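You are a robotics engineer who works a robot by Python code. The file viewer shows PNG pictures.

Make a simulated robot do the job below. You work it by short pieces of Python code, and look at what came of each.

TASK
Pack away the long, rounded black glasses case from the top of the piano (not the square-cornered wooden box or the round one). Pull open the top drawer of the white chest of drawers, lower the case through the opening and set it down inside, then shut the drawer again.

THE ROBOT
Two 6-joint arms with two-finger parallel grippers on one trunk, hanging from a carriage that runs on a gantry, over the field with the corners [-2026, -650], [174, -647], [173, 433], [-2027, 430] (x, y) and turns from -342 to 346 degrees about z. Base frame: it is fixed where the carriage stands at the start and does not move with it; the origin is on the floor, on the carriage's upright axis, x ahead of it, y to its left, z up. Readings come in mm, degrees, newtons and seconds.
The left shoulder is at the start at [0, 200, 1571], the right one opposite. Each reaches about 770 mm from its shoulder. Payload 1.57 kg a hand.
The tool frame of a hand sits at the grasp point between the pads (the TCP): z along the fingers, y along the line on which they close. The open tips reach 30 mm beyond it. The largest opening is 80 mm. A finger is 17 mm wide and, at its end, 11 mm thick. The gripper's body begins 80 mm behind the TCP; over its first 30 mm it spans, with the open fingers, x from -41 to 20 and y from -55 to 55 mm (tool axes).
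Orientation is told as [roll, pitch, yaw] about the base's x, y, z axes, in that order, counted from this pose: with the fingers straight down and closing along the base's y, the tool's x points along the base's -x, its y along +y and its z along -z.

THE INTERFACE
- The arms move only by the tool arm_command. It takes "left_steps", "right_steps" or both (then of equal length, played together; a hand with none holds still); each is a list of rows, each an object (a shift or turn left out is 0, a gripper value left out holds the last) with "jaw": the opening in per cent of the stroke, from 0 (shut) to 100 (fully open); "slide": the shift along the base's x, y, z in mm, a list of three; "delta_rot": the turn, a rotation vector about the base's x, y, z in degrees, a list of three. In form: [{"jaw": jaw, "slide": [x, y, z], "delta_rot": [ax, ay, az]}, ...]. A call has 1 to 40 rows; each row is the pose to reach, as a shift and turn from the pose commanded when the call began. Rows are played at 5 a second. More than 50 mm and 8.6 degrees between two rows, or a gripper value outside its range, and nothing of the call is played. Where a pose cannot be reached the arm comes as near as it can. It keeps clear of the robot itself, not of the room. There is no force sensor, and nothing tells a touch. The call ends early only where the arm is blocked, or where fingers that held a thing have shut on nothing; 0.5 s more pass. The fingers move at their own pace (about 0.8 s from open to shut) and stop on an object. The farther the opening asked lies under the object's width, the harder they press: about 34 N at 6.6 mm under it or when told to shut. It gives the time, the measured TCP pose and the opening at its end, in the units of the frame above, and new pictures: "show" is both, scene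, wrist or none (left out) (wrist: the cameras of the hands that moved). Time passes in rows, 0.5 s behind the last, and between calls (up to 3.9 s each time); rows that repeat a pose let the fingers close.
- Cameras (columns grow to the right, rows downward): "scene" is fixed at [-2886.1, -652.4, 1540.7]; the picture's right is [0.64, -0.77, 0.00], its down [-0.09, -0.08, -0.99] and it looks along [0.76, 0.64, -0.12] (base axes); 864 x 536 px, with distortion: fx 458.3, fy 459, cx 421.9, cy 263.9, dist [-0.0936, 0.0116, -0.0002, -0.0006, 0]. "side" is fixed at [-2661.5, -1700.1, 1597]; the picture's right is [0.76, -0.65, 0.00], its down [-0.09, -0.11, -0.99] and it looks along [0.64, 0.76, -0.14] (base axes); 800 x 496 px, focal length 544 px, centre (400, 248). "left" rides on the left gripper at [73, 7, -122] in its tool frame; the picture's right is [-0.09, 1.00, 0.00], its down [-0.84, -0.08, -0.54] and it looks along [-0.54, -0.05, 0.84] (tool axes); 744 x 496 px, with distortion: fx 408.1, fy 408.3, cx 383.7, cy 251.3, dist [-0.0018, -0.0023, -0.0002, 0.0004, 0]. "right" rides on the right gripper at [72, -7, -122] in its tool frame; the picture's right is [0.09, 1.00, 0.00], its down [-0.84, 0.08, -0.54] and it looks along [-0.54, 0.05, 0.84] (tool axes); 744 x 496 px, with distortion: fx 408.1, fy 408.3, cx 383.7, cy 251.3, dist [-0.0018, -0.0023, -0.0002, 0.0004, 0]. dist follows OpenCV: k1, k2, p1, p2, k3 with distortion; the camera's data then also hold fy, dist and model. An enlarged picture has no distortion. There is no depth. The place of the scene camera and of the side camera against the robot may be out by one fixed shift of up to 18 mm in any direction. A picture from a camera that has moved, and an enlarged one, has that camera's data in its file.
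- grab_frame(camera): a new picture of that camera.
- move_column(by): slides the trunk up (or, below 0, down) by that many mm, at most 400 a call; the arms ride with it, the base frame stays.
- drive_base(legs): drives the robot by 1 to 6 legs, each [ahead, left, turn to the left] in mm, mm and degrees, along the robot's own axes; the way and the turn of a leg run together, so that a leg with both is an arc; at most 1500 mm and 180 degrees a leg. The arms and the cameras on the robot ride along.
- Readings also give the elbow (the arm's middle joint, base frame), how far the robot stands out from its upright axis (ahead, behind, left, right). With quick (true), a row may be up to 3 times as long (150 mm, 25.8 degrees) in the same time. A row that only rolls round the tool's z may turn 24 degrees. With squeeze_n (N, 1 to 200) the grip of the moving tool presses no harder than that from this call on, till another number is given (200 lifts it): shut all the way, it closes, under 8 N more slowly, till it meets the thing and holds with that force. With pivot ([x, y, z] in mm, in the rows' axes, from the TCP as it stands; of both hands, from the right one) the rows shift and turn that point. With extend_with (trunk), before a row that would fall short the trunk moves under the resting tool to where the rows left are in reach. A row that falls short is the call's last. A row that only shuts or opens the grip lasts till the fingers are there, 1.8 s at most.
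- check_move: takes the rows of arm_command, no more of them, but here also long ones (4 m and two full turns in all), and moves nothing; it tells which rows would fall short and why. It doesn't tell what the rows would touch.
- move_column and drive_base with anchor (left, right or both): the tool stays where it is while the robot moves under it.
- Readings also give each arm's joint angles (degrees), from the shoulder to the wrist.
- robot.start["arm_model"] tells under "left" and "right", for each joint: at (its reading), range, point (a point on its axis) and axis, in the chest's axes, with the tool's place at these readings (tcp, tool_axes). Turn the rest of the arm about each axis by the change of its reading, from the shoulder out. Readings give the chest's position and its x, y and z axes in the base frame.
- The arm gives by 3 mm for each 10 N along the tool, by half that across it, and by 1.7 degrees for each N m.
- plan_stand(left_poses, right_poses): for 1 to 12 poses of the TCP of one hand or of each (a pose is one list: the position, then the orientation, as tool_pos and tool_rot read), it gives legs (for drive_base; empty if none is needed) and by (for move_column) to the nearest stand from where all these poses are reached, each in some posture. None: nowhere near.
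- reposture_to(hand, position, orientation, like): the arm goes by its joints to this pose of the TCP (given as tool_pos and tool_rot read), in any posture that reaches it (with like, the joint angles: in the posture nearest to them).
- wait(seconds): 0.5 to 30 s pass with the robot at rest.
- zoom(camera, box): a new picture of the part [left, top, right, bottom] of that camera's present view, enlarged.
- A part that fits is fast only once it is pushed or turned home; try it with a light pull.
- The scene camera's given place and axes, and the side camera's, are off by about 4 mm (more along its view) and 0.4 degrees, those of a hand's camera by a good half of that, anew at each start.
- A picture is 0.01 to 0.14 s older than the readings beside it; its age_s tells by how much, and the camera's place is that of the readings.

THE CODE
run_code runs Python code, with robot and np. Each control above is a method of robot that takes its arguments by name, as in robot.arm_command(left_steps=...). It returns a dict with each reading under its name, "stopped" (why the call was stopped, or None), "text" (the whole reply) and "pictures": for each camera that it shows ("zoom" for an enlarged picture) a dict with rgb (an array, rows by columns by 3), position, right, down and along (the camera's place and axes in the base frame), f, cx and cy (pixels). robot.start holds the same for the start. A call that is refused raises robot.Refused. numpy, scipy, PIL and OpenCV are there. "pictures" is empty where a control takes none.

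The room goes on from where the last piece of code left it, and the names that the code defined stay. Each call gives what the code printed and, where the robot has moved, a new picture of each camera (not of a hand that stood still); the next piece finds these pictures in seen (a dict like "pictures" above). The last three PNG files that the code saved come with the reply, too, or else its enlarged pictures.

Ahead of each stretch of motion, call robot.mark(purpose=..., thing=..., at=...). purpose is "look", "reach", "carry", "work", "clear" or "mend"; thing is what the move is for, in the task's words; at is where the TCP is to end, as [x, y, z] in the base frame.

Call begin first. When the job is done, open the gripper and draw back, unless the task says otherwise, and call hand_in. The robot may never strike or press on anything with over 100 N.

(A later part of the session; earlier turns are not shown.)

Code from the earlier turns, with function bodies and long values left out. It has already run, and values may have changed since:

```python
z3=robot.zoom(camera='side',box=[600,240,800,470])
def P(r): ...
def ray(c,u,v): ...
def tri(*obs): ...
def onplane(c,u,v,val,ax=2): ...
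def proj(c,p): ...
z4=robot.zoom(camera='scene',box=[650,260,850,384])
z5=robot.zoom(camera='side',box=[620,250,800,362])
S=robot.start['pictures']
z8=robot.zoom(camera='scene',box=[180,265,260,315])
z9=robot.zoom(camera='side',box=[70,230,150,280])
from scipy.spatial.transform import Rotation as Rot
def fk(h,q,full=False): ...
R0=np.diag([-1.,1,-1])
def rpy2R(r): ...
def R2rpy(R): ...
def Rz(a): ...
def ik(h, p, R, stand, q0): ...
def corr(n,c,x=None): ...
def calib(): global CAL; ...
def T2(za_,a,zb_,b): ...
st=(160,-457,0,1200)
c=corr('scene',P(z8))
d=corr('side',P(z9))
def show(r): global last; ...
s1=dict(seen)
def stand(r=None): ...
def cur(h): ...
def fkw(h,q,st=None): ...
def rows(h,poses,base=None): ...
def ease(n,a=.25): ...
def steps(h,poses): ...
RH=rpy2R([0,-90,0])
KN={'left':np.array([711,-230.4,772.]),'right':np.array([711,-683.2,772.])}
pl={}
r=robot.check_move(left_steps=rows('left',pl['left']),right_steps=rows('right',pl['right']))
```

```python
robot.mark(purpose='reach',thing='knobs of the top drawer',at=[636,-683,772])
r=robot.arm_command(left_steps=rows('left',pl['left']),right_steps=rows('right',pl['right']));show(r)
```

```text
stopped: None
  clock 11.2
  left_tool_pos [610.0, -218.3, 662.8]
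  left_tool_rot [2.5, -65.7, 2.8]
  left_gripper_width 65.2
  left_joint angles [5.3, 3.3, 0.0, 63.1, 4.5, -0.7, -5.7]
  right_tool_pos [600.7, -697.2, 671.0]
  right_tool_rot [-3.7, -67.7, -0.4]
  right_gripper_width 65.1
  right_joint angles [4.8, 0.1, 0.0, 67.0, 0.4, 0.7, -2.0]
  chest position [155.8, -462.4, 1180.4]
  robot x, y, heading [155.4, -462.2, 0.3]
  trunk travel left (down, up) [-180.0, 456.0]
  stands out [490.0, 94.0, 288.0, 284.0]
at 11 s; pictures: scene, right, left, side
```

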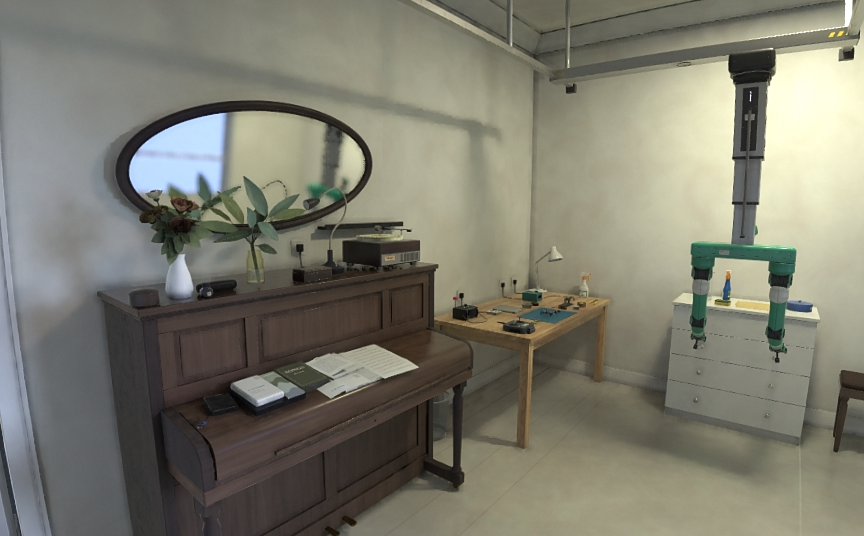

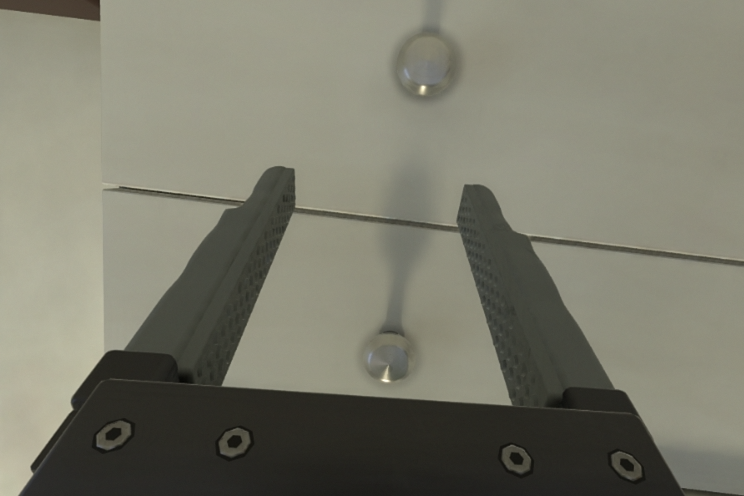

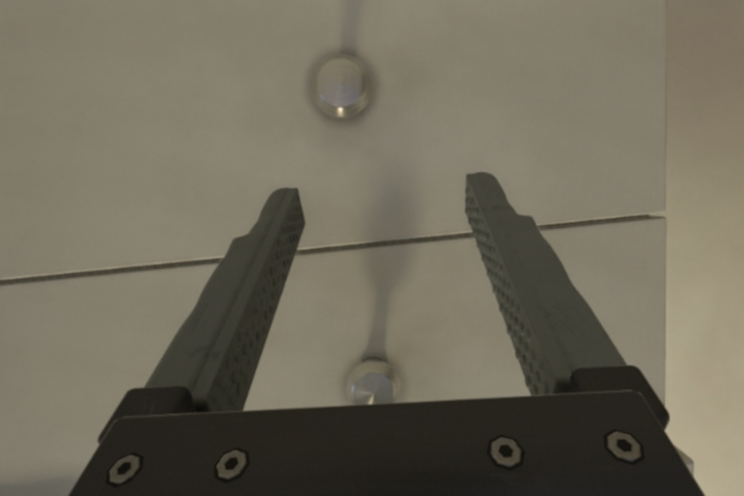

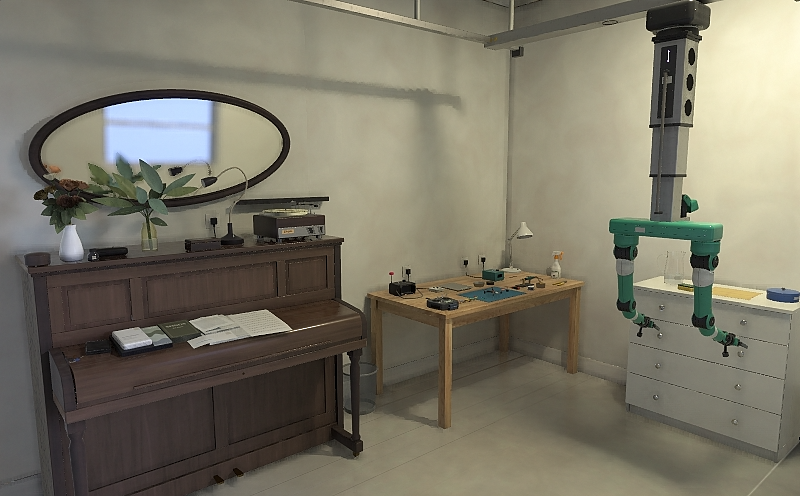

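```python
print(r['text'])
s2=dict(seen)
for h in KN: print(h,proj(s2[h],KN[h]),proj(s2[h],KN[h]-[0,0,182]))
```

```text
clock: 11.2
left_tool_pos: [610.0, -218.3, 662.8]
left_tool_rot: [2.5, -65.7, 2.8]
left_gripper_width: 65.2
left_joint angles: [5.3, 3.3, 0.0, 63.1, 4.5, -0.7, -5.7]
left_elbow: [204.3, -257.0, 878.7]
left hand out of reach, approached as far as the arm can: row 11 (row 11: the arm can't take that pose from this posture; short by 12.0 mm and 3.0 degrees)
right_tool_pos: [600.7, -697.2, 671.0]
right_tool_rot: [-3.7, -67.7, -0.4]
right_gripper_width: 65.1
right_joint angles: [4.8, 0.1, 0.0, 67.0, 0.4, 0.7, -2.0]
right_elbow: [190.9, -665.2, 876.3]
left joints allow a turn about the tool's z of: [330.0, -330.0]
right joints allow a turn about the tool's z of: [270.0, -250.0]
trunk travel left (down, up): [-180.0, 456.0]
robot x, y, heading: [155.4, -462.2, 0.3]
stands out: [490.0, 94.0, 288.0, 284.0]
chest position: [155.8, -462.4, 1180.4]
chest axes: [[1.0, 0.0062, 0.0], [-0.0062, 1.0, 0.0], [0.0, 0.0, 1.0]]
left [375.4671423  394.21466511] [342.23679674  95.69702934]
right [392.55195547 363.46504496] [428.58867044  69.40778754]
at 11 s; pictures: none, as the robot has not moved
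```

```python
print(onplane(s2['right'],387,357,711,0),onplane(s2['left'],372,385,711,0))
KN={'left':np.array([711,-232,768.]),'right':np.array([711,-685.5,768.])}
def fkrel(h,q):
    # model motion applied to the measured pose
    p0,Ra=fkw(h,last[h+'_joint angles']);p,R=fkw(h,q);pc,Rc=cur(h)
    return pc+p-p0,R@Ra.T@Rc
pl={}
for h in KN:
    q0=np.array(last[h+'_joint angles']);tp=KN[h]+[-70,0,0]
    q1,e=ik(h,tp,RH,stand(),[0,10,0,60,0,20,0]);print(q1,e)
    ps=[]
    for s in (.28,.54,.76,.92):
        q=q0+(q1-q0)*s;w=np.clip((s-.4)/.6,0,1)
        q[4]=q0[4]+(q1[4]-q0[4])*w;q[6]=q0[6]+(q1[6]-q0[6])*w
        ps.append((*fkrel(h,q),75))
    ps.append((tp,RH,75))
    pl[h]=ps;print(steps(h,ps))
a=dict(left_steps=rows('left',pl['left']),right_steps=rows('right',pl['right']))
c=robot.check_move(**a);print(c['text'])
if 'every row' in c['text']:
    robot.mark(purpose='reach',thing='knobs of the top drawer',at=[641,-685,768])
    r=robot.arm_command(**a);last=r;print(r['text'])
```

```text
[ 711.  -687.3  767.9] [ 711.  -231.9  765.6]
[  6.4   3.9   0.   65.9 -18.9  21.2  17.7] 0.0
(np.float64(32.4), np.float64(7.1))
[  5.5   3.3   0.   66.7 -14.8  20.7  13.9] 0.0
(np.float64(31.0), np.float64(6.4))
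every row is in reach
clock: 13.5
left_tool_pos: [641.4, -232.8, 766.5]
left_tool_rot: [-51.4, -89.8, 51.7]
left_gripper_width: 59.7
left_joint angles: [6.2, 4.1, 0.0, 65.5, -17.8, 21.2, 16.8]
left_elbow: [209.8, -260.2, 883.1]
right_tool_pos: [642.1, -683.6, 766.2]
right_tool_rot: [-165.9, -89.8, 166.0]
right_gripper_width: 60.4
right_joint angles: [5.2, 3.8, 0.0, 65.4, -13.7, 21.6, 12.8]
right_elbow: [212.5, -667.5, 878.5]
left joints allow a turn about the tool's z of: [190.0, -150.0]
right joints allow a turn about the tool's z of: [160.0, -180.0]
trunk travel left (down, up): [-180.0, 456.0]
robot x, y, heading: [155.4, -462.2, 0.3]
stands out: [517.0, 94.0, 273.0, 269.0]
chest position: [155.9, -462.4, 1180.4]
chest axes: [[1.0, 0.0062, 0.0], [-0.0062, 1.0, 0.0], [0.0, 0.0, 1.0]]
at 13 s; pictures: scene, right, left, side
```

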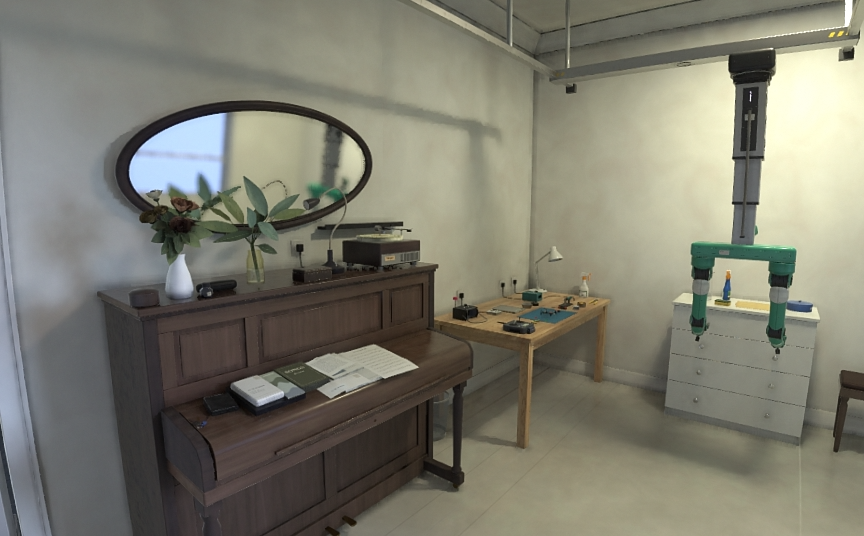

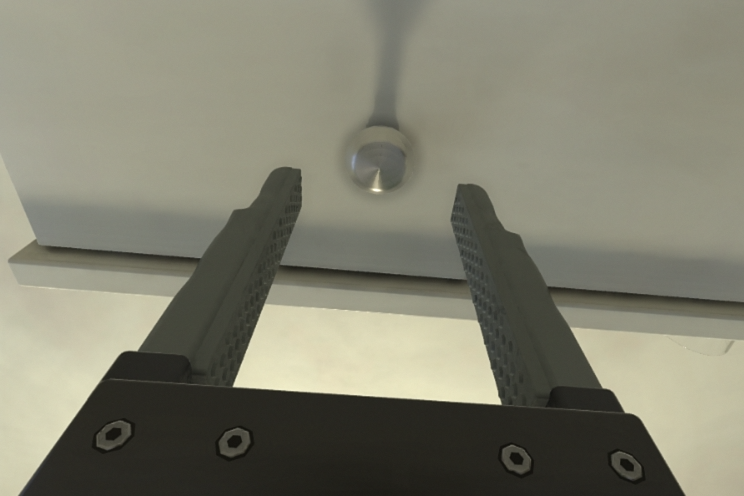

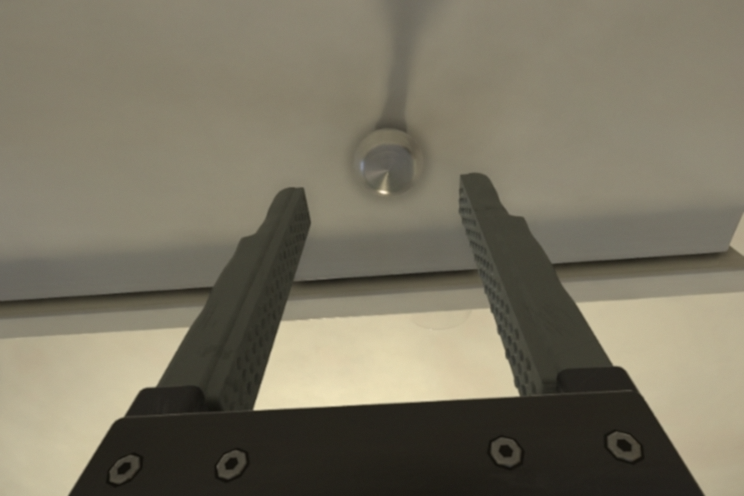

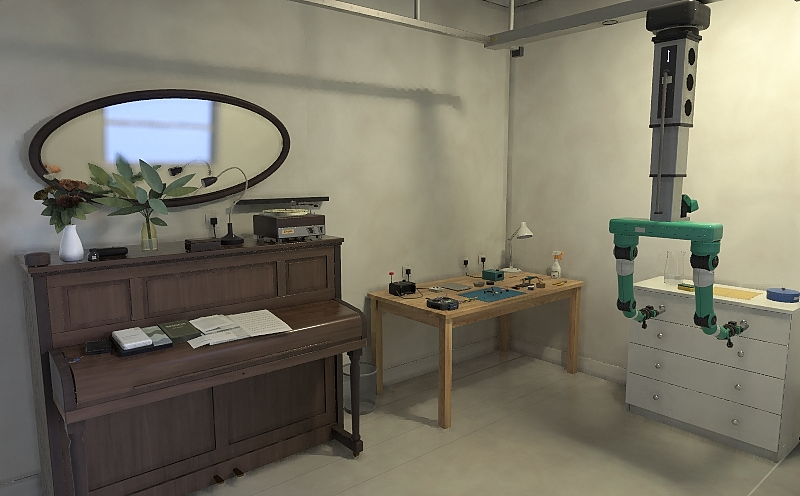

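```python
s3=dict(seen)
print('R apex',tri((s2['right'],387.5,363),(s3['right'],378,168)))
print('L apex',tri((s2['left'],372,391),(s3['left'],386.5,171)))
print('R centre',tri((s2['right'],387,358),(s3['right'],378.5,163)))
print('L centre',tri((s2['left'],372,386),(s3['left'],386.5,166)))
print('R centre',tri((s2['right'],387,358),(s3['right'],378.5,163),(corr('side',P(z5)),549,322.5)))
print('L centre',tri((s2['left'],372,386),(s3['left'],386.5,166),(corr('side',P(z5)),188,255)))
print('dr BR',tri((s2['right'],103,187),(corr('side',P(z5)),745,425),(corr('scene',P(z4)),688.5,369)))
print('dr BL',tri((s2['left'],665,215),(corr('side',P(z5)),50,285),(corr('scene',P(z4)),89.5,276.5)))
print('dr TR',tri((s3['right'],39,245),(corr('side',P(z5)),758,287),(corr('scene',P(z4)),700,266)))
print('dr TL',tri((s3['left'],728,251),(corr('side',P(z5)),56,171),(corr('scene',P(z4)),95,191)))
ze=robot.zoom(camera='right',box=[310,110,450,210]);zf=robot.zoom(camera='left',box=[320,110,460,210])
```

```text
R apex (array([ 677. , -688.1,  755.8]), [0.5, 0.5])
L apex (array([ 727.8, -232.4,  778.2]), [0.5, 0.5])
R centre (array([ 687.6, -688.1,  757.7]), [0.2, 0.2])
L centre (array([ 734.5, -232.3,  777.9]), [0.5, 0.5])
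R centre (array([ 712.7, -685.7,  769.2]), [1.5, 2.7, 3.9])
L centre (array([ 715.8, -230.8,  770.4]), [2.1, 0.6, 2.2])
dr BR (array([ 736.8, -892.1,  682.7]), [2.0, 0.8, 1.2])
dr BL (array([738.4, -21.5, 682.9]), [1.8, 0.2, 2.0])
dr TR (array([ 738.8, -892.3,  853.3]), [4.3, 1.7, 2.7])
dr TL (array([736.9, -20.9, 855.4]), [1.1, 0.4, 0.9])
at 13 s; pictures: 025_zoom.png, 026_zoom.png
```

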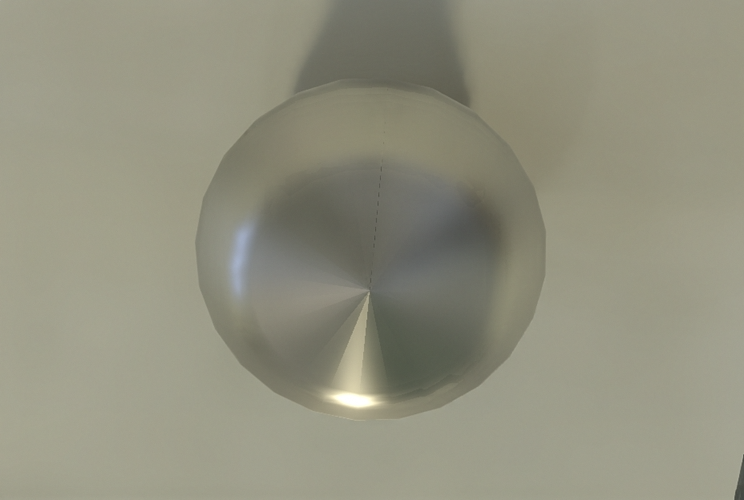

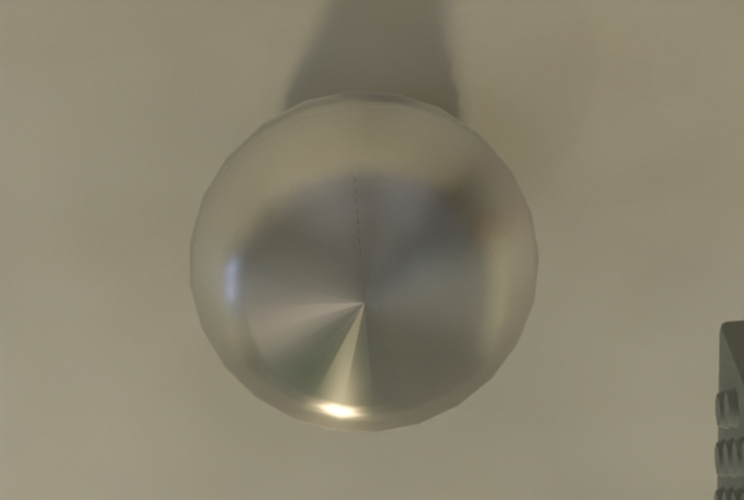

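```python
kr=onplane(P(ze),371,250,713,0);kl=onplane(P(zf),364,262,713,0);print(kr,kl)
G={'left':np.array([701,kl[1],768.]),'right':np.array([701,kr[1],768.])}
from scipy.spatial.transform import Slerp
def line(a,b,n,j=None,e=.3):
    sl=Slerp([0,1],Rot.from_matrix([a[1],b[1]]))
    return [(a[0]+(np.array(b[0])-a[0])*s,sl(min(s,1)).as_matrix(),j) for s in ease(n,e)]
pl={h:line(cur(h),(G[h],RH),4)+[(G[h],RH,0)] for h in G}
robot.mark(purpose='reach',thing='knobs of the top drawer',at=G['right'].tolist())
r=robot.arm_command(left_steps=rows('left',pl['left']),right_steps=rows('right',pl['right']));last=r;print(r['text'])
```

```text
[ 713.  -687.2  765.8] [ 713.  -230.2  767.9]
clock: 16.0
left_tool_pos: [701.1, -227.8, 769.5]
left_tool_rot: [146.2, -89.7, -146.6]
left_gripper_width: 34.2
left_joint angles: [5.6, 18.7, 0.0, 44.2, -13.5, 28.1, 11.8]
left_elbow: [282.6, -249.8, 903.4]
right_tool_pos: [702.1, -683.3, 766.7]
right_tool_rot: [176.5, -89.8, -176.4]
right_gripper_width: 34.0
right_joint angles: [4.6, 18.4, 0.0, 44.2, -9.6, 27.9, 8.5]
right_elbow: [283.7, -673.4, 904.5]
left joints allow a turn about the tool's z of: [180.0, -160.0]
right joints allow a turn about the tool's z of: [160.0, -180.0]
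trunk travel left (down, up): [-180.0, 456.0]
robot x, y, heading: [155.4, -462.2, 0.3]
stands out: [577.0, 94.0, 274.0, 266.0]
chest position: [155.1, -461.9, 1181.1]
chest axes: [[1.0, 0.0062, -0.0001], [-0.0062, 1.0, 0.0012], [0.0001, -0.0012, 1.0]]
at 16 s; pictures: scene, right, left, side
```

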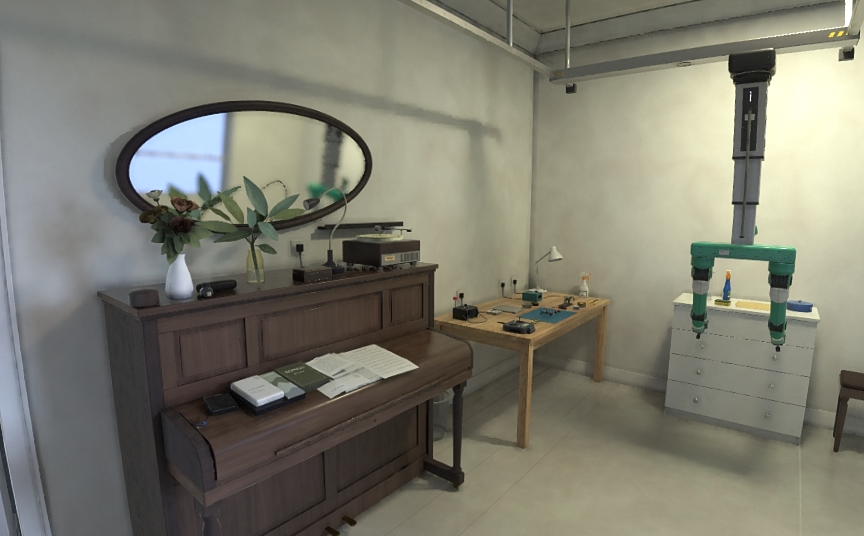

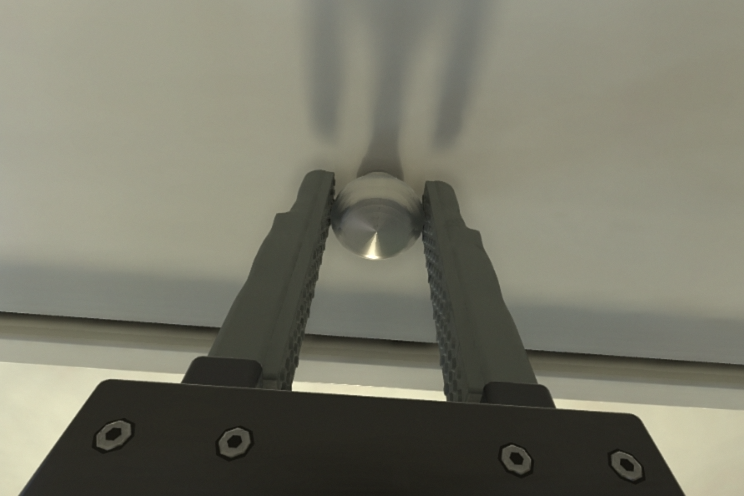

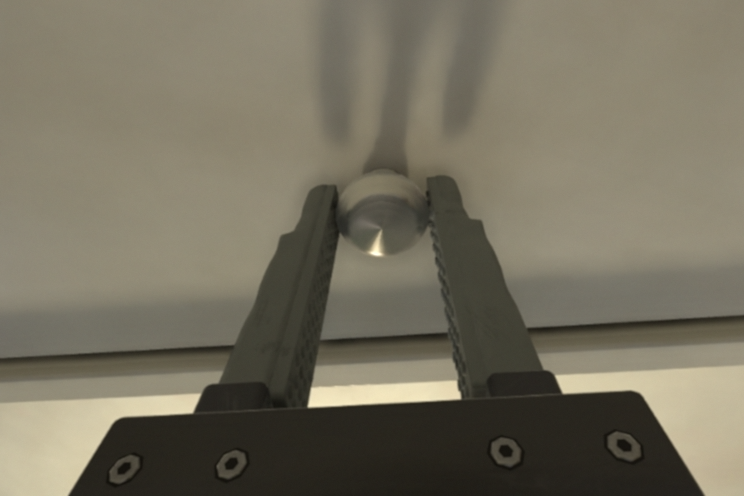

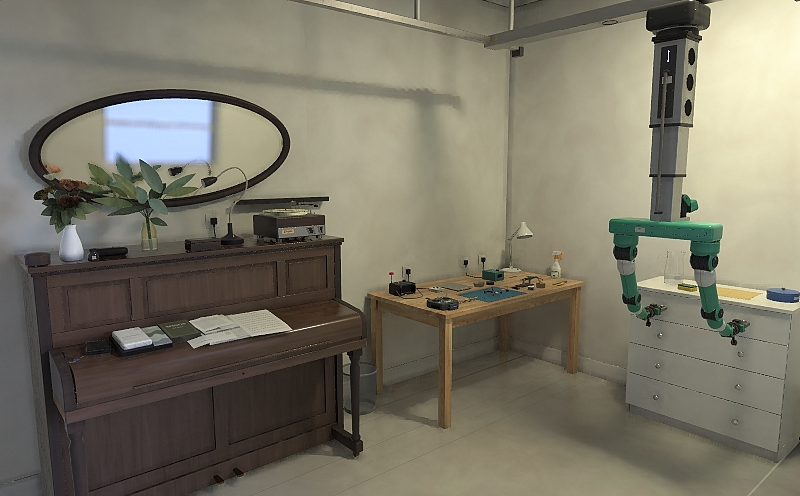

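```python
ss=ease(13,.25)
a=dict(left_steps=[{'slide':[-240*s,2*min(1,s*4),0]} for s in ss],right_steps=[{'slide':[-240*s,3*min(1,s*4),0]} for s in ss])
c=robot.check_move(**a);print(c['text'])
if 'every row' in c['text']:
    robot.mark(purpose='work',thing='top drawer of the white chest of drawers',at=[462,-684,767])
    r=robot.arm_command(**a);last=r;print(r['text'])
    zg=robot.zoom(camera='side',box=[580,250,800,386]);zh=robot.zoom(camera='scene',box=[650,270,850,394])
```

```text
every row is in reach
clock: 19.1
left_tool_pos: [460.6, -228.7, 769.8]
left_tool_rot: [141.0, -89.7, -141.8]
left_gripper_width: 34.2
left_joint angles: [23.6, -27.5, 0.0, 92.9, -47.5, 34.4, 41.9]
left_elbow: [53.7, -308.3, 896.9]
right_tool_pos: [462.7, -684.6, 766.9]
right_tool_rot: [-75.2, -89.7, 75.4]
right_gripper_width: 34.0
right_joint angles: [15.5, -28.4, 0.0, 92.9, -32.4, 29.4, 28.8]
right_elbow: [44.4, -633.4, 899.6]
left joints allow a turn about the tool's z of: [210.0, -130.0]
right joints allow a turn about the tool's z of: [140.0, -200.0]
trunk travel left (down, up): [-180.0, 456.0]
robot x, y, heading: [155.4, -462.2, 0.3]
stands out: [338.0, 178.0, 287.0, 277.0]
chest position: [156.0, -463.8, 1181.4]
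chest axes: [[1.0, 0.0062, 0.0005], [-0.0062, 1.0, -0.0002], [-0.0005, 0.0002, 1.0]]
at 20 s; pictures: scene, right, left, side, 031_zoom.png, 032_zoom.png
```

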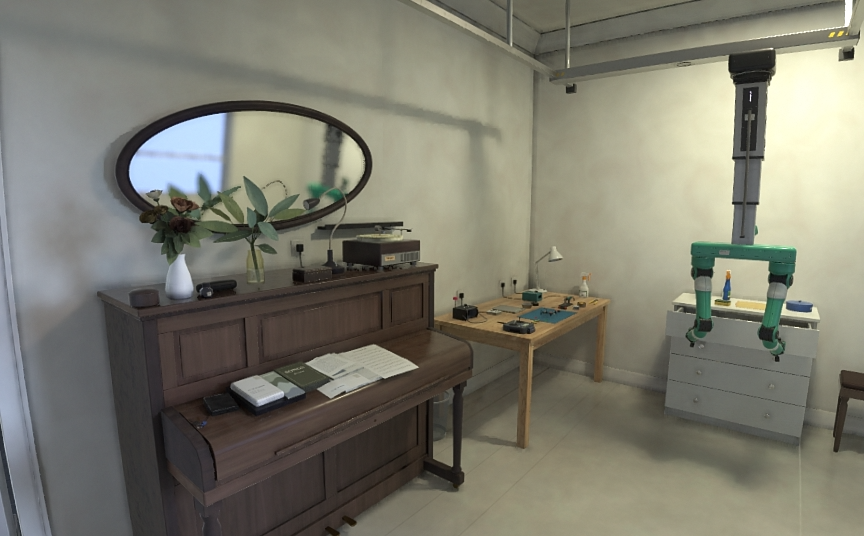

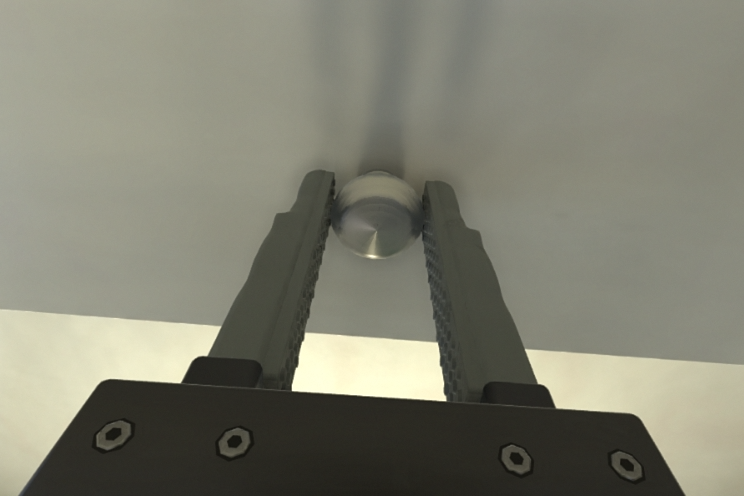

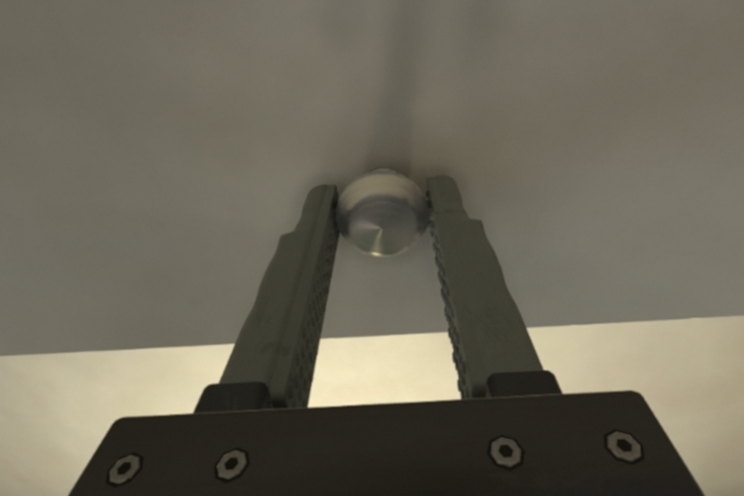

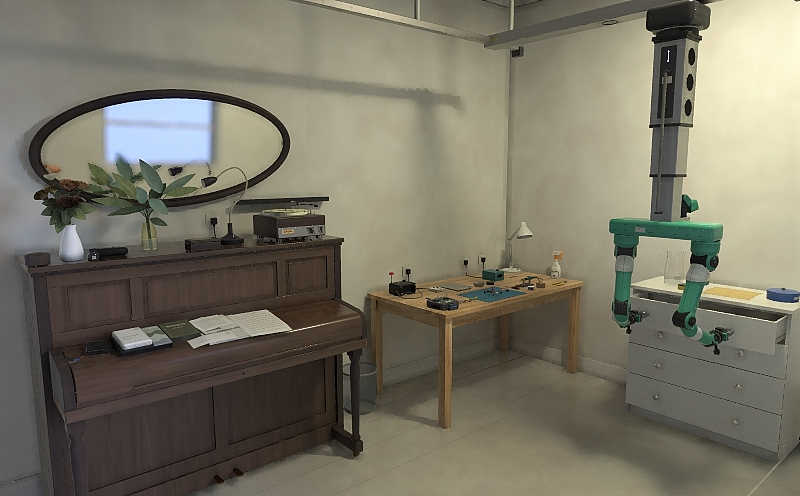

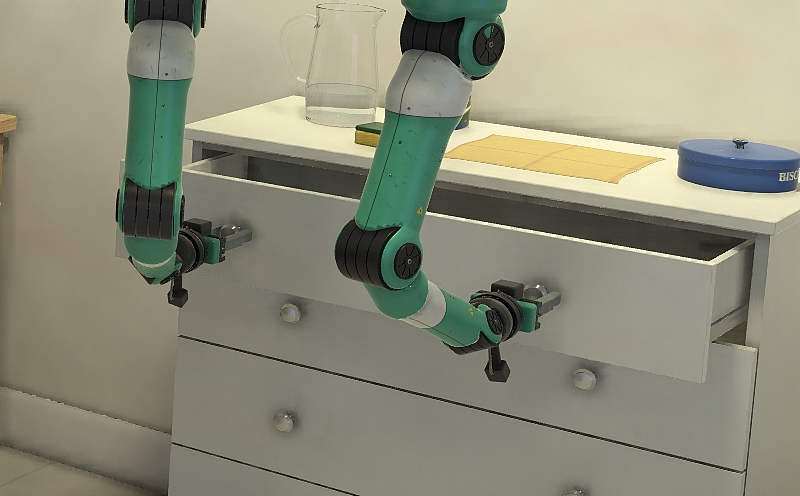

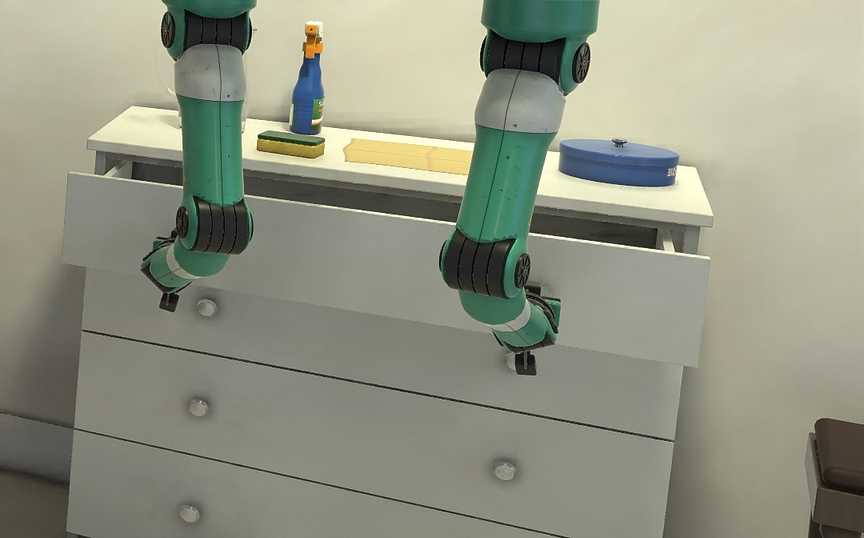

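```python
print('drawer TR',T2(zh,(709,258),zg,(714,265)),'BR',T2(zh,(697,367),zg,(702,382)))
print('keybed front R',tri((corr('scene',S['scene']),472,368),(corr('side',S['side']),366,340)),'front L',tri((corr('scene',S['scene']),204,491),(corr('side',S['side']),66,411)))
def Rg(lean,tilt,yaw): return Rz(yaw)@Rot.from_euler('x',tilt,degrees=True).as_matrix()@Rot.from_euler('y',lean,degrees=True).as_matrix()@R0
Rgr=Rg(35,10,-4);print(Rgr.round(2),R2rpy(Rgr))
pg=np.array([-2085,1030,1255.])
for st in [(-1950,330,0,1580),(-1850,350,0,1580),(-1800,370,0,1580),(-1850,420,30,1580),(-1750,400,30,1580),(-1680,420,30,1580),(-1750,400,30,1635)]:
    print(st)
    for d in ([0,15,0],[0,0,50],[40,-130,70],[40,-220,70]):
        print('  ',d,ik('left',pg+d,Rgr,st,[90,45,0,50,140,80,-90]))
```

```text
drawer TR (array([ 502.8, -891.3,  854.5]), [0.3, 0.3]) BR (array([ 496.5, -891.9,  686.6]), [1.0, 1.0])
keybed front R (array([-935.5,  632.4,  700.3]), [6.5, 6.5]) front L (array([-2364.7,   635.5,   701.9]), [0.6, 0.6])
[[-0.82  0.07 -0.56]
 [-0.04  0.98  0.18]
 [ 0.56  0.17 -0.81]] [12.14787157 34.3927451   2.93255014]
(-1950, 330, 0, 1580)
   [0, 15, 0] (array([ 102.8,   47.4,    0. ,    2. ,   57.4,   19. , -172. ]), 262.8)
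   [0, 0, 50] (array([ 104.7,   50.3,    0. ,    2. ,   54.8,   16.7, -172. ]), 293.8)
   [40, -130, 70] (array([  67.4,   41.7,    0. ,    2. ,  100.6,   74.1, -172. ]), 335.7)
   [40, -220, 70] (array([  54.9,   37.6,    0. ,    2. ,  115.2,   87.9, -172. ]), 351.1)
(-1850, 350, 0, 1580)
   [0, 15, 0] (array([ 107. ,   46.7,    0. ,    2. ,   55.9,   23.9, -172. ]), 250.5)
   [0, 0, 50] (array([ 107. ,   48.7,    0. ,    2. ,   55.9,   25.7, -172. ]), 281.6)
   [40, -130, 70] (array([ 105.2,   38.7,    0. ,    2. ,   59.8,   42.3, -172. ]), 340.3)
   [40, -220, 70] (array([  93. ,   28.5,    0. ,    2. ,   74.8,   64.9, -172. ]), 365.1)
(-1800, 370, 0, 1580)
   [0, 15, 0] (array([ 107. ,   45.3,    0. ,    2. ,   58.1,   30.1, -172. ]), 255.6)
   [0, 0, 50] (array([ 107. ,   47.2,    0. ,    2. ,   58.2,   32.3, -172. ]), 286.3)
   [40, -130, 70] (array([ 107. ,   37.7,    0. ,    2. ,   59.9,   46.1, -172. ]), 338.6)
   [40, -220, 70] (array([ 107. ,   28.4,    0. ,    2. ,   61.6,   58.2, -172. ]), 364.6)
(-1850, 420, 30, 1580)
   [0, 15, 0] (array([ 61.2,  32.9,   0. ,  88.1, 144.8, 104.5,  73.8]), 0.0)
   [0, 0, 50] (array([ 61.2,  35. ,   0. ,  97.8, 142.4, 114. ,  66.4]), 0.0)
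   [40, -130, 70] (array([ 54.6,   9.3,   0. , 132.2, 134.8, 115. ,  63.1]), 64.1)
   [40, -220, 70] (array([ 53.8,  -7. ,   0. , 147. , 134.1, 115. ,  64.4]), 76.4)
(-1750, 400, 30, 1580)
   [0, 15, 0] (array([ 74.1,  39.3,   0. ,  75.9, 149.9,  93.4,  67.3]), 0.0)
   [0, 0, 50] (array([ 74.6,  40.5,   0. ,  86.5, 149.2, 103.4,  60.9]), 0.0)
   [40, -130, 70] (array([ 73.5,  19. ,   0. , 126. , 143.9, 115. ,  50.7]), 30.9)
   [40, -220, 70] (array([ 79.8,   2.6,   0. , 146.8, 146.6, 115. ,  44.8]), 42.9)
(-1680, 420, 30, 1580)
   [0, 15, 0] (array([ 83.5,  40. ,   0. ,  74.4, 153.7,  88.7,  60.2]), 0.0)
   [0, 0, 50] (array([ 84.3,  41.3,   0. ,  84.9, 153.7,  99. ,  54.3]), 0.0)
   [40, -130, 70] (array([ 87.4,  22.1,   0. , 125.2, 151.8, 115. ,  42. ]), 15.4)
   [40, -220, 70] (array([ 98.1,   8.6,   0. , 143.4, 157.5, 115. ,  34.4]), 29.0)
(-1750, 400, 30, 1635)
   [0, 15, 0] (array([ 74.1,  36.8,   0. ,  67. , 149.7,  83.6,  73. ]), 0.0)
   [0, 0, 50] (array([ 74.6,  36.1,   0. ,  80.8, 150. ,  94.7,  66. ]), 0.0)
   [40, -130, 70] (array([ 73.5,  15.6,   0. , 123. , 146.6, 113.7,  55.1]), 0.0)
   [40, -220, 70] (array([ 79.4,   1.1,   0. , 142.3, 148.5, 115. ,  48.8]), 5.2)
at 20 s; pictures: none, as the robot has not moved
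```

```python
zi=robot.zoom(camera='scene',box=[180,195,290,263]);zj=robot.zoom(camera='side',box=[75,170,185,238])
```

```text
at 20 s; pictures: 034_zoom.png, 035_zoom.png
```

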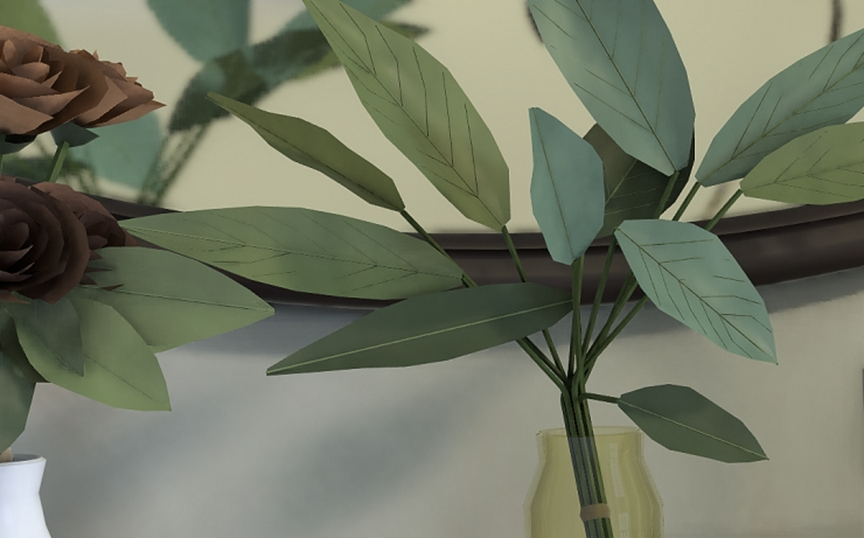

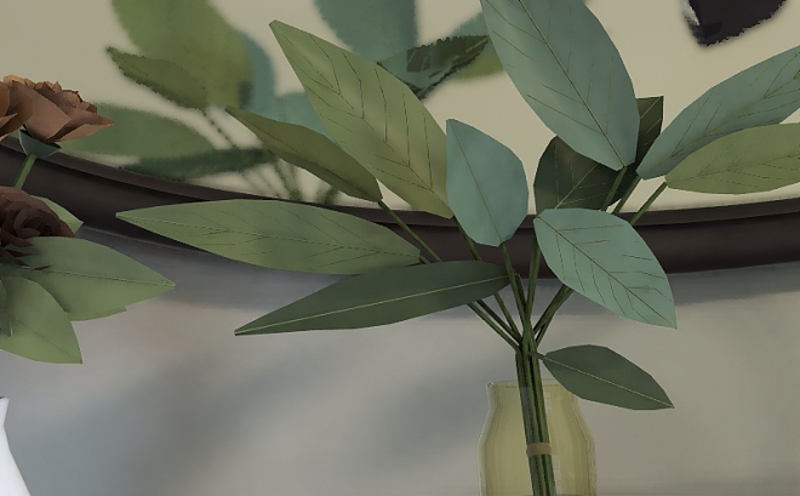

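```python
LV={'dk tip':((267,372),(235,333)),'dk base':((571,298),(509,275)),'dk low1':((433,363),(384,325)),'dk low2':((549,327),(490,296)),'dk up1':((378,309),(350,277)),'dk up2':((524,283),(478,261)),
'ctr tip':((534,108),(451,120)),'ctr base':((578,260),(502,244)),'ctr R':((602,163),(521,160)),'bl base':((619,229),(537,216)),'bl tip':((776,363),(676,327)),'bl low':((663,313),(574,290)),'bl up':((716,234),(630,224)),'ros tip':((274,312),(175,286)),'ros2':((171,410),(82,363)),'rosR':((165,104),(114,123))}
lv={}
for k,(a,b) in LV.items(): lv[k],e=T2(zi,a,zj,b);print(k,lv[k],e)
def edge(a,b,n=8): return [lv[a]+(lv[b]-lv[a])*t for t in np.linspace(0,1,n)]
OB={'dark':np.array(edge('dk tip','dk low1')+edge('dk low1','dk low2')+edge('dk low2','dk base')),
'ctr':np.array(edge('ctr tip','ctr base')+edge('ctr R','ctr base')),'blue':np.array(edge('bl base','bl low')+edge('bl low','bl tip')),'rose':np.array([lv['ros tip'],lv['ros2'],lv['rosR']]),
'bottle':np.array([[-1906+(35 if z<1345 else 29)*np.cos(t),1068+(35 if z<1345 else 29)*np.sin(t),z] for t in np.linspace(0,6.28,24) for z in np.linspace(1226,1370,8)])}
def clear(p,R,pts):
    q=(pts-p)@R
    def box(lo,hi): return np.linalg.norm(np.maximum(0,np.maximum(np.array(lo)-q,q-np.array(hi))),axis=1)
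    def cyl(r,z0,z1): return np.hypot(np.maximum(0,np.hypot(q[:,0],q[:,1])-r),np.maximum(0,np.maximum(z0-q[:,2],q[:,2]-z1)))
    return round(float(np.min([box([-9,-55,-80],[9,55,30]),box([-41,-55,-125],[20,55,-80]),box([40,-12,-145],[95,26,-105]),cyl(36,-170,-120),cyl(45,-265,-170)])))
for lean in(15,25,35,45):
  for tilt,yaw in((5,0),(10,0),(8,-8)):
    print(lean,tilt,yaw,{k:clear(np.array([-2085,1030,1258.]),Rg(lean,tilt,yaw),v) for k,v in OB.items()})
```

```text
dk tip [-2081.5  1064.   1412.9] [0.3, 0.3]
dk base [-1919.6  1055.6  1443.7] [0.9, 0.9]
dk low1 [-1995.4  1061.7  1413.4] [0.1, 0.1]
dk low2 [-1931.2  1058.9  1429.4] [0.0, 0.0]
dk up1 [-2004.5  1099.7  1441.7] [1.2, 1.2]
dk up2 [-1930.5  1084.1  1451.6] [0.5, 0.5]
ctr tip [-1959.5  1013.4  1545.4] [0.5, 0.5]
ctr base [-1929.9  1028.7  1465.3] [0.8, 0.8]
ctr R [-1915.9  1025.2  1517.7] [0.6, 0.6]
bl base [-1909.1  1022.5  1482.1] [0.0, 0.0]
bl tip [-1835.3   994.5  1408.1] [0.1, 0.1]
bl low [-1893.   1009.4  1435.7] [1.6, 1.6]
bl up [-1852.3  1021.3  1476.7] [1.6, 1.6]
ros tip [-2140.    928.8  1451.2] [0.1, 0.1]
ros2 [-2193.4   919.8  1409.1] [0.1, 0.1]
rosR [-2151.3  1003.6  1546.6] [0.3, 0.3]
15 5 0 {'dark': 9, 'ctr': 28, 'blue': 68, 'rose': 81, 'bottle': 78}
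15 10 0 {'dark': 21, 'ctr': 34, 'blue': 72, 'rose': 69, 'bottle': 79}
15 8 -8 {'dark': 22, 'ctr': 38, 'blue': 77, 'rose': 77, 'bottle': 74}
25 5 0 {'dark': 1, 'ctr': 2, 'blue': 24, 'rose': 84, 'bottle': 54}
25 10 0 {'dark': 15, 'ctr': 6, 'blue': 30, 'rose': 72, 'bottle': 60}
25 8 -8 {'dark': 20, 'ctr': 14, 'blue': 38, 'rose': 78, 'bottle': 57}
35 5 0 {'dark': 0, 'ctr': 0, 'blue': 0, 'rose': 97, 'bottle': 26}
35 10 0 {'dark': 13, 'ctr': 0, 'blue': 2, 'rose': 88, 'bottle': 32}
35 8 -8 {'dark': 22, 'ctr': 3, 'blue': 10, 'rose': 88, 'bottle': 37}
45 5 0 {'dark': 0, 'ctr': 0, 'blue': 0, 'rose': 112, 'bottle': 0}
45 10 0 {'dark': 13, 'ctr': 4, 'blue': 0, 'rose': 106, 'bottle': 6}
45 8 -8 {'dark': 29, 'ctr': 15, 'blue': 0, 'rose': 105, 'bottle': 19}
at 20 s; pictures: none, as the robot has not moved
```

```python
Rgr=Rg(21,10,-5)
for st in [(-2010,300,0,1632),(-1980,290,0,1632)]:
    for p in ([-2085,1040,1255],[-2085,1010,1255],[-2075,1020,1310],[-2015,920,1320]):
        print(st,p,ik('left',p,Rgr,st,[90,45,0,50,150,80,80]),{k:clear(np.array(p,float),Rgr,v) for k,v in OB.items()})
a=dict(left_steps=[{'jaw':80},{'jaw':100,'slide':[-12,-1,0]},{'slide':[-30,-6,0]},{'slide':[-36,-10,0]}],
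       right_steps=[{'jaw':80},{'slide':[-12,1,0]},{'slide':[-30,5,0]},{'slide':[-36,8,0]}])
c=robot.check_move(**a);print(c['text'])
if 'every row' in c['text']:
    robot.mark(purpose='clear',thing='knobs of the top drawer',at=[426,-677,767])
    r=robot.arm_command(**a);show(r)
    if r['stopped'] is None and r['left_tool_pos'][0]<435 and r['right_tool_pos'][0]<435:
        robot.mark(purpose='reach',thing='black glasses case',at=[-2015,920,1320])
        r=robot.move_column(by=400)
        r=robot.move_column(by=52);last=r;print(r['text'])
```

```text
(-2010, 300, 0, 1632) [-2085, 1040, 1255] (array([ 89.7,  52.2,   0. ,  43.3, 159.8,  84.1,  87.2]), 0.0) {'dark': 12, 'ctr': 19, 'blue': 48, 'rose': 81, 'bottle': 65}
(-2010, 300, 0, 1632) [-2085, 1010, 1255] (array([ 89.7,  43.1,   0. ,  61.9, 159.9,  93. ,  83.9]), 0.0) {'dark': 35, 'ctr': 35, 'blue': 62, 'rose': 56, 'bottle': 69}
(-2010, 300, 0, 1632) [-2075, 1020, 1310] (array([ 88.5,  48.2,   0. ,  65.1, 159.2, 101.2,  82.1]), 0.0) {'dark': 7, 'ctr': 6, 'blue': 60, 'rose': 60, 'bottle': 69}
(-2010, 300, 0, 1632) [-2015, 920, 1320] (array([ 79.3,  30.5,   0. ,  97.1, 154.3, 115. ,  83.6]), 27.5) {'dark': 102, 'ctr': 86, 'blue': 71, 'rose': 74, 'bottle': 90}
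(-1980, 290, 0, 1632) [-2085, 1040, 1255] (array([ 93.1,  57.2,   0. ,  32.6, 160.1,  77.6,  85.9]), 0.0) {'dark': 12, 'ctr': 19, 'blue': 48, 'rose': 81, 'bottle': 65}
(-1980, 290, 0, 1632) [-2085, 1010, 1255] (array([ 93.3,  45.9,   0. ,  56.1, 160.7,  89.1,  81.6]), 0.0) {'dark': 35, 'ctr': 35, 'blue': 62, 'rose': 56, 'bottle': 69}
(-1980, 290, 0, 1632) [-2075, 1020, 1310] (array([ 92.1,  50.6,   0. ,  59.9, 160.2,  97.5,  79.9]), 0.0) {'dark': 7, 'ctr': 6, 'blue': 60, 'rose': 60, 'bottle': 69}
(-1980, 290, 0, 1632) [-2015, 920, 1320] (array([ 83.8,  31.9,   0. ,  96.5, 155.6, 115. ,  79.7]), 18.7) {'dark': 102, 'ctr': 86, 'blue': 71, 'rose': 74, 'bottle': 90}
every row is in reach
stopped: None
  clock 21.6
  left_tool_pos [424.9, -236.1, 769.2]
  left_tool_rot [127.0, -89.6, -127.2]
  left_gripper_width 79.8
  left_joint angles [30.5, -33.1, 0.0, 95.0, -51.8, 41.1, 43.6]
  right_tool_pos [425.6, -677.9, 767.3]
  right_tool_rot [-70.0, -89.8, 69.6]
  right_gripper_width 63.7
  right_joint angles [18.7, -34.3, 0.0, 95.0, -33.6, 33.9, 28.7]
  chest position [155.6, -463.6, 1181.5]
  robot x, y, heading [155.4, -462.2, 0.3]
  trunk travel left (down, up) [-180.0, 456.0]
  stands out [302.0, 206.0, 286.0, 280.0]
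clock: 28.3
left_tool_pos: [424.3, -236.5, 1220.2]
left_tool_rot: [132.6, -89.6, -132.8]
left_gripper_width: 79.8
left_joint angles: [30.9, -33.0, 0.0, 94.8, -52.1, 41.4, 43.8]
left_elbow: [38.4, -331.2, 1361.6]
right_tool_pos: [423.7, -679.4, 1218.7]
right_tool_rot: [-72.2, -89.7, 71.8]
right_gripper_width: 63.7
right_joint angles: [18.9, -34.3, 0.0, 94.9, -33.8, 34.1, 28.8]
right_elbow: [19.9, -617.9, 1364.7]
trunk travel left (down, up): [-632.0, 4.0]
robot x, y, heading: [155.4, -462.2, 0.3]
stands out: [302.0, 207.0, 286.0, 280.0]
chest position: [155.4, -464.4, 1632.6]
chest axes: [[1.0, 0.0062, 0.0], [-0.0062, 1.0, 0.0], [0.0, 0.0, 1.0]]
at 28 s; pictures: scene, right, left, side
```

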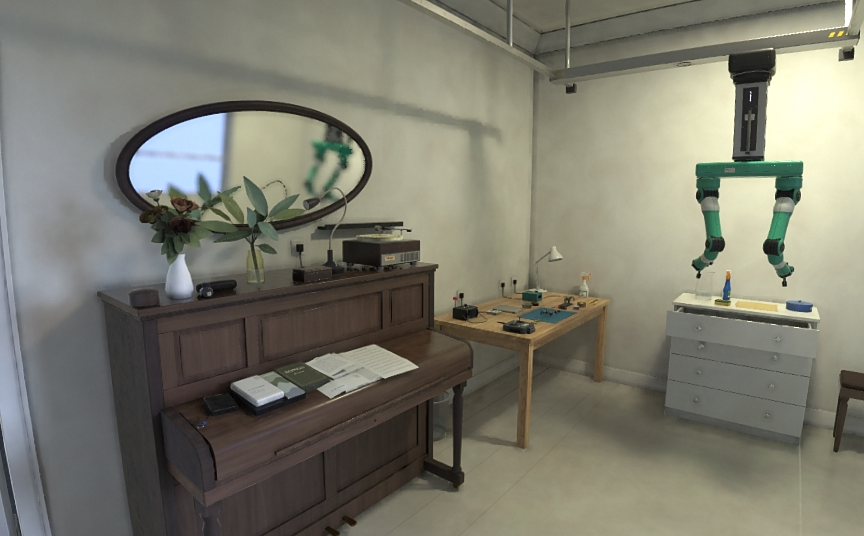

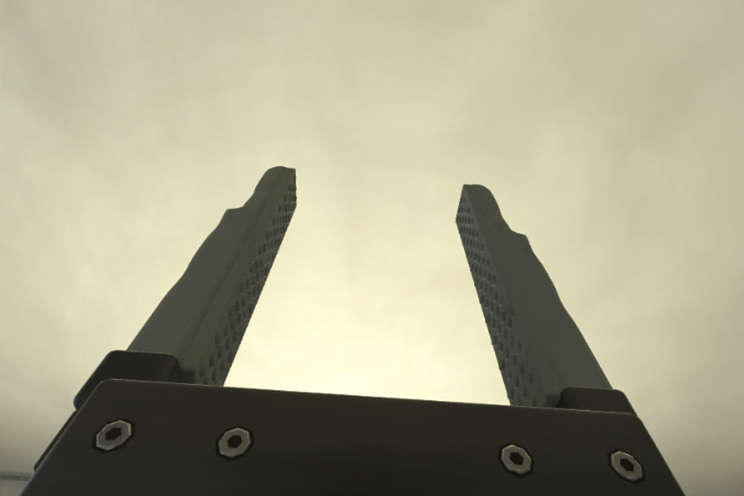

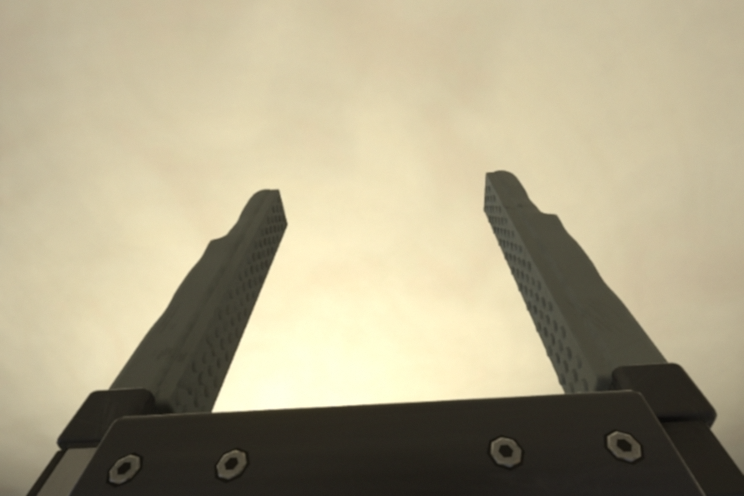

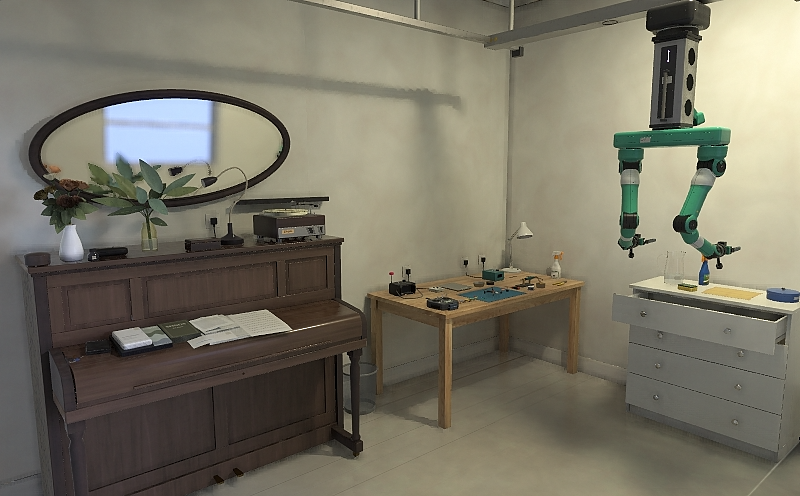

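```python
STP=np.array([-1980,297.]);PRE=np.array([-2030,940,1315.]);Rpre=Rg(21,17,-5)
qpre,e=ik('left',PRE,Rpre,(*STP,0,1632),[90,45,0,50,150,80,80]);print(qpre,e,{k:clear(PRE,Rpre,v) for k,v in OB.items()})
def leg(to,head=None,frac=1.):
    st=stand();d=Rz(-st[2])@np.array([to[0]-st[0],to[1]-st[1],0])*frac
    return [round(float(d[0]),1),round(float(d[1]),1),0 if head is None else head-st[2]]
if e<1:
    robot.mark(purpose='reach',thing='black glasses case',at=PRE.tolist())
    lg=leg(STP,frac=.5);print(lg)
    r=robot.drive_base(legs=[lg]);show(r)
    st=stand();tp=PRE+[st[0]-STP[0],st[1]-STP[1],0]
    try:
        r=robot.reposture_to(hand='left',position=tp.tolist(),orientation=R2rpy(Rpre).tolist(),like=qpre.tolist());last=r;print(r['text'])
    except robot.Refused as ex: print('refused',ex)
```

```text
[ 86.2  29.5   0.  102.2 157.6 112.5  79.8] 0.0 {'dark': 92, 'ctr': 83, 'blue': 75, 'rose': 58, 'bottle': 86}
[-1065.7, 386.3, 0]
stopped: None
  clock 34.2
  left_tool_pos [-631.2, 158.7, 1222.1]
  left_tool_rot [132.3, -89.7, -134.1]
  left_gripper_width 79.8
  left_joint angles [30.6, -33.1, 0.0, 94.9, -51.7, 41.2, 43.6]
  right_tool_pos [-645.3, -281.9, 1219.6]
  right_tool_rot [-77.2, -89.8, 75.3]
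  right_gripper_width 63.7
  right_joint angles [18.8, -34.3, 0.0, 95.0, -33.6, 34.0, 28.7]
  chest position [-907.6, -59.0, 1633.4]
  robot x, y, heading [-910.8, -59.3, -1.5]
  trunk travel left (down, up) [-632.0, 4.0]
  stands out [302.0, 207.0, 286.0, 280.0]
clock: 38.9
left_tool_pos: [-958.7, 584.6, 1314.8]
left_tool_rot: [18.1, 20.1, 1.4]
left_gripper_width: 79.8
left_joint angles: [87.9, 29.6, 0.0, 101.6, 157.7, 112.1, 79.6]
left_elbow: [-891.0, 316.1, 1385.1]
right_tool_pos: [-645.6, -281.8, 1219.6]
right_tool_rot: [-74.1, -89.8, 72.1]
right_gripper_width: 63.7
right_joint angles: [18.7, -34.3, 0.0, 95.0, -33.6, 34.0, 28.7]
right_elbow: [-1046.3, -209.8, 1364.1]
trunk travel left (down, up): [-632.0, 4.0]
robot x, y, heading: [-911.0, -59.2, -1.5]
stands out: [298.0, 207.0, 701.0, 280.0]
chest position: [-907.9, -58.9, 1633.4]
chest axes: [[0.9998, -0.0209, 0.0], [0.0209, 0.9998, 0.0], [0.0, 0.0, 1.0]]
at 39 s; pictures: scene, right, left, side
```

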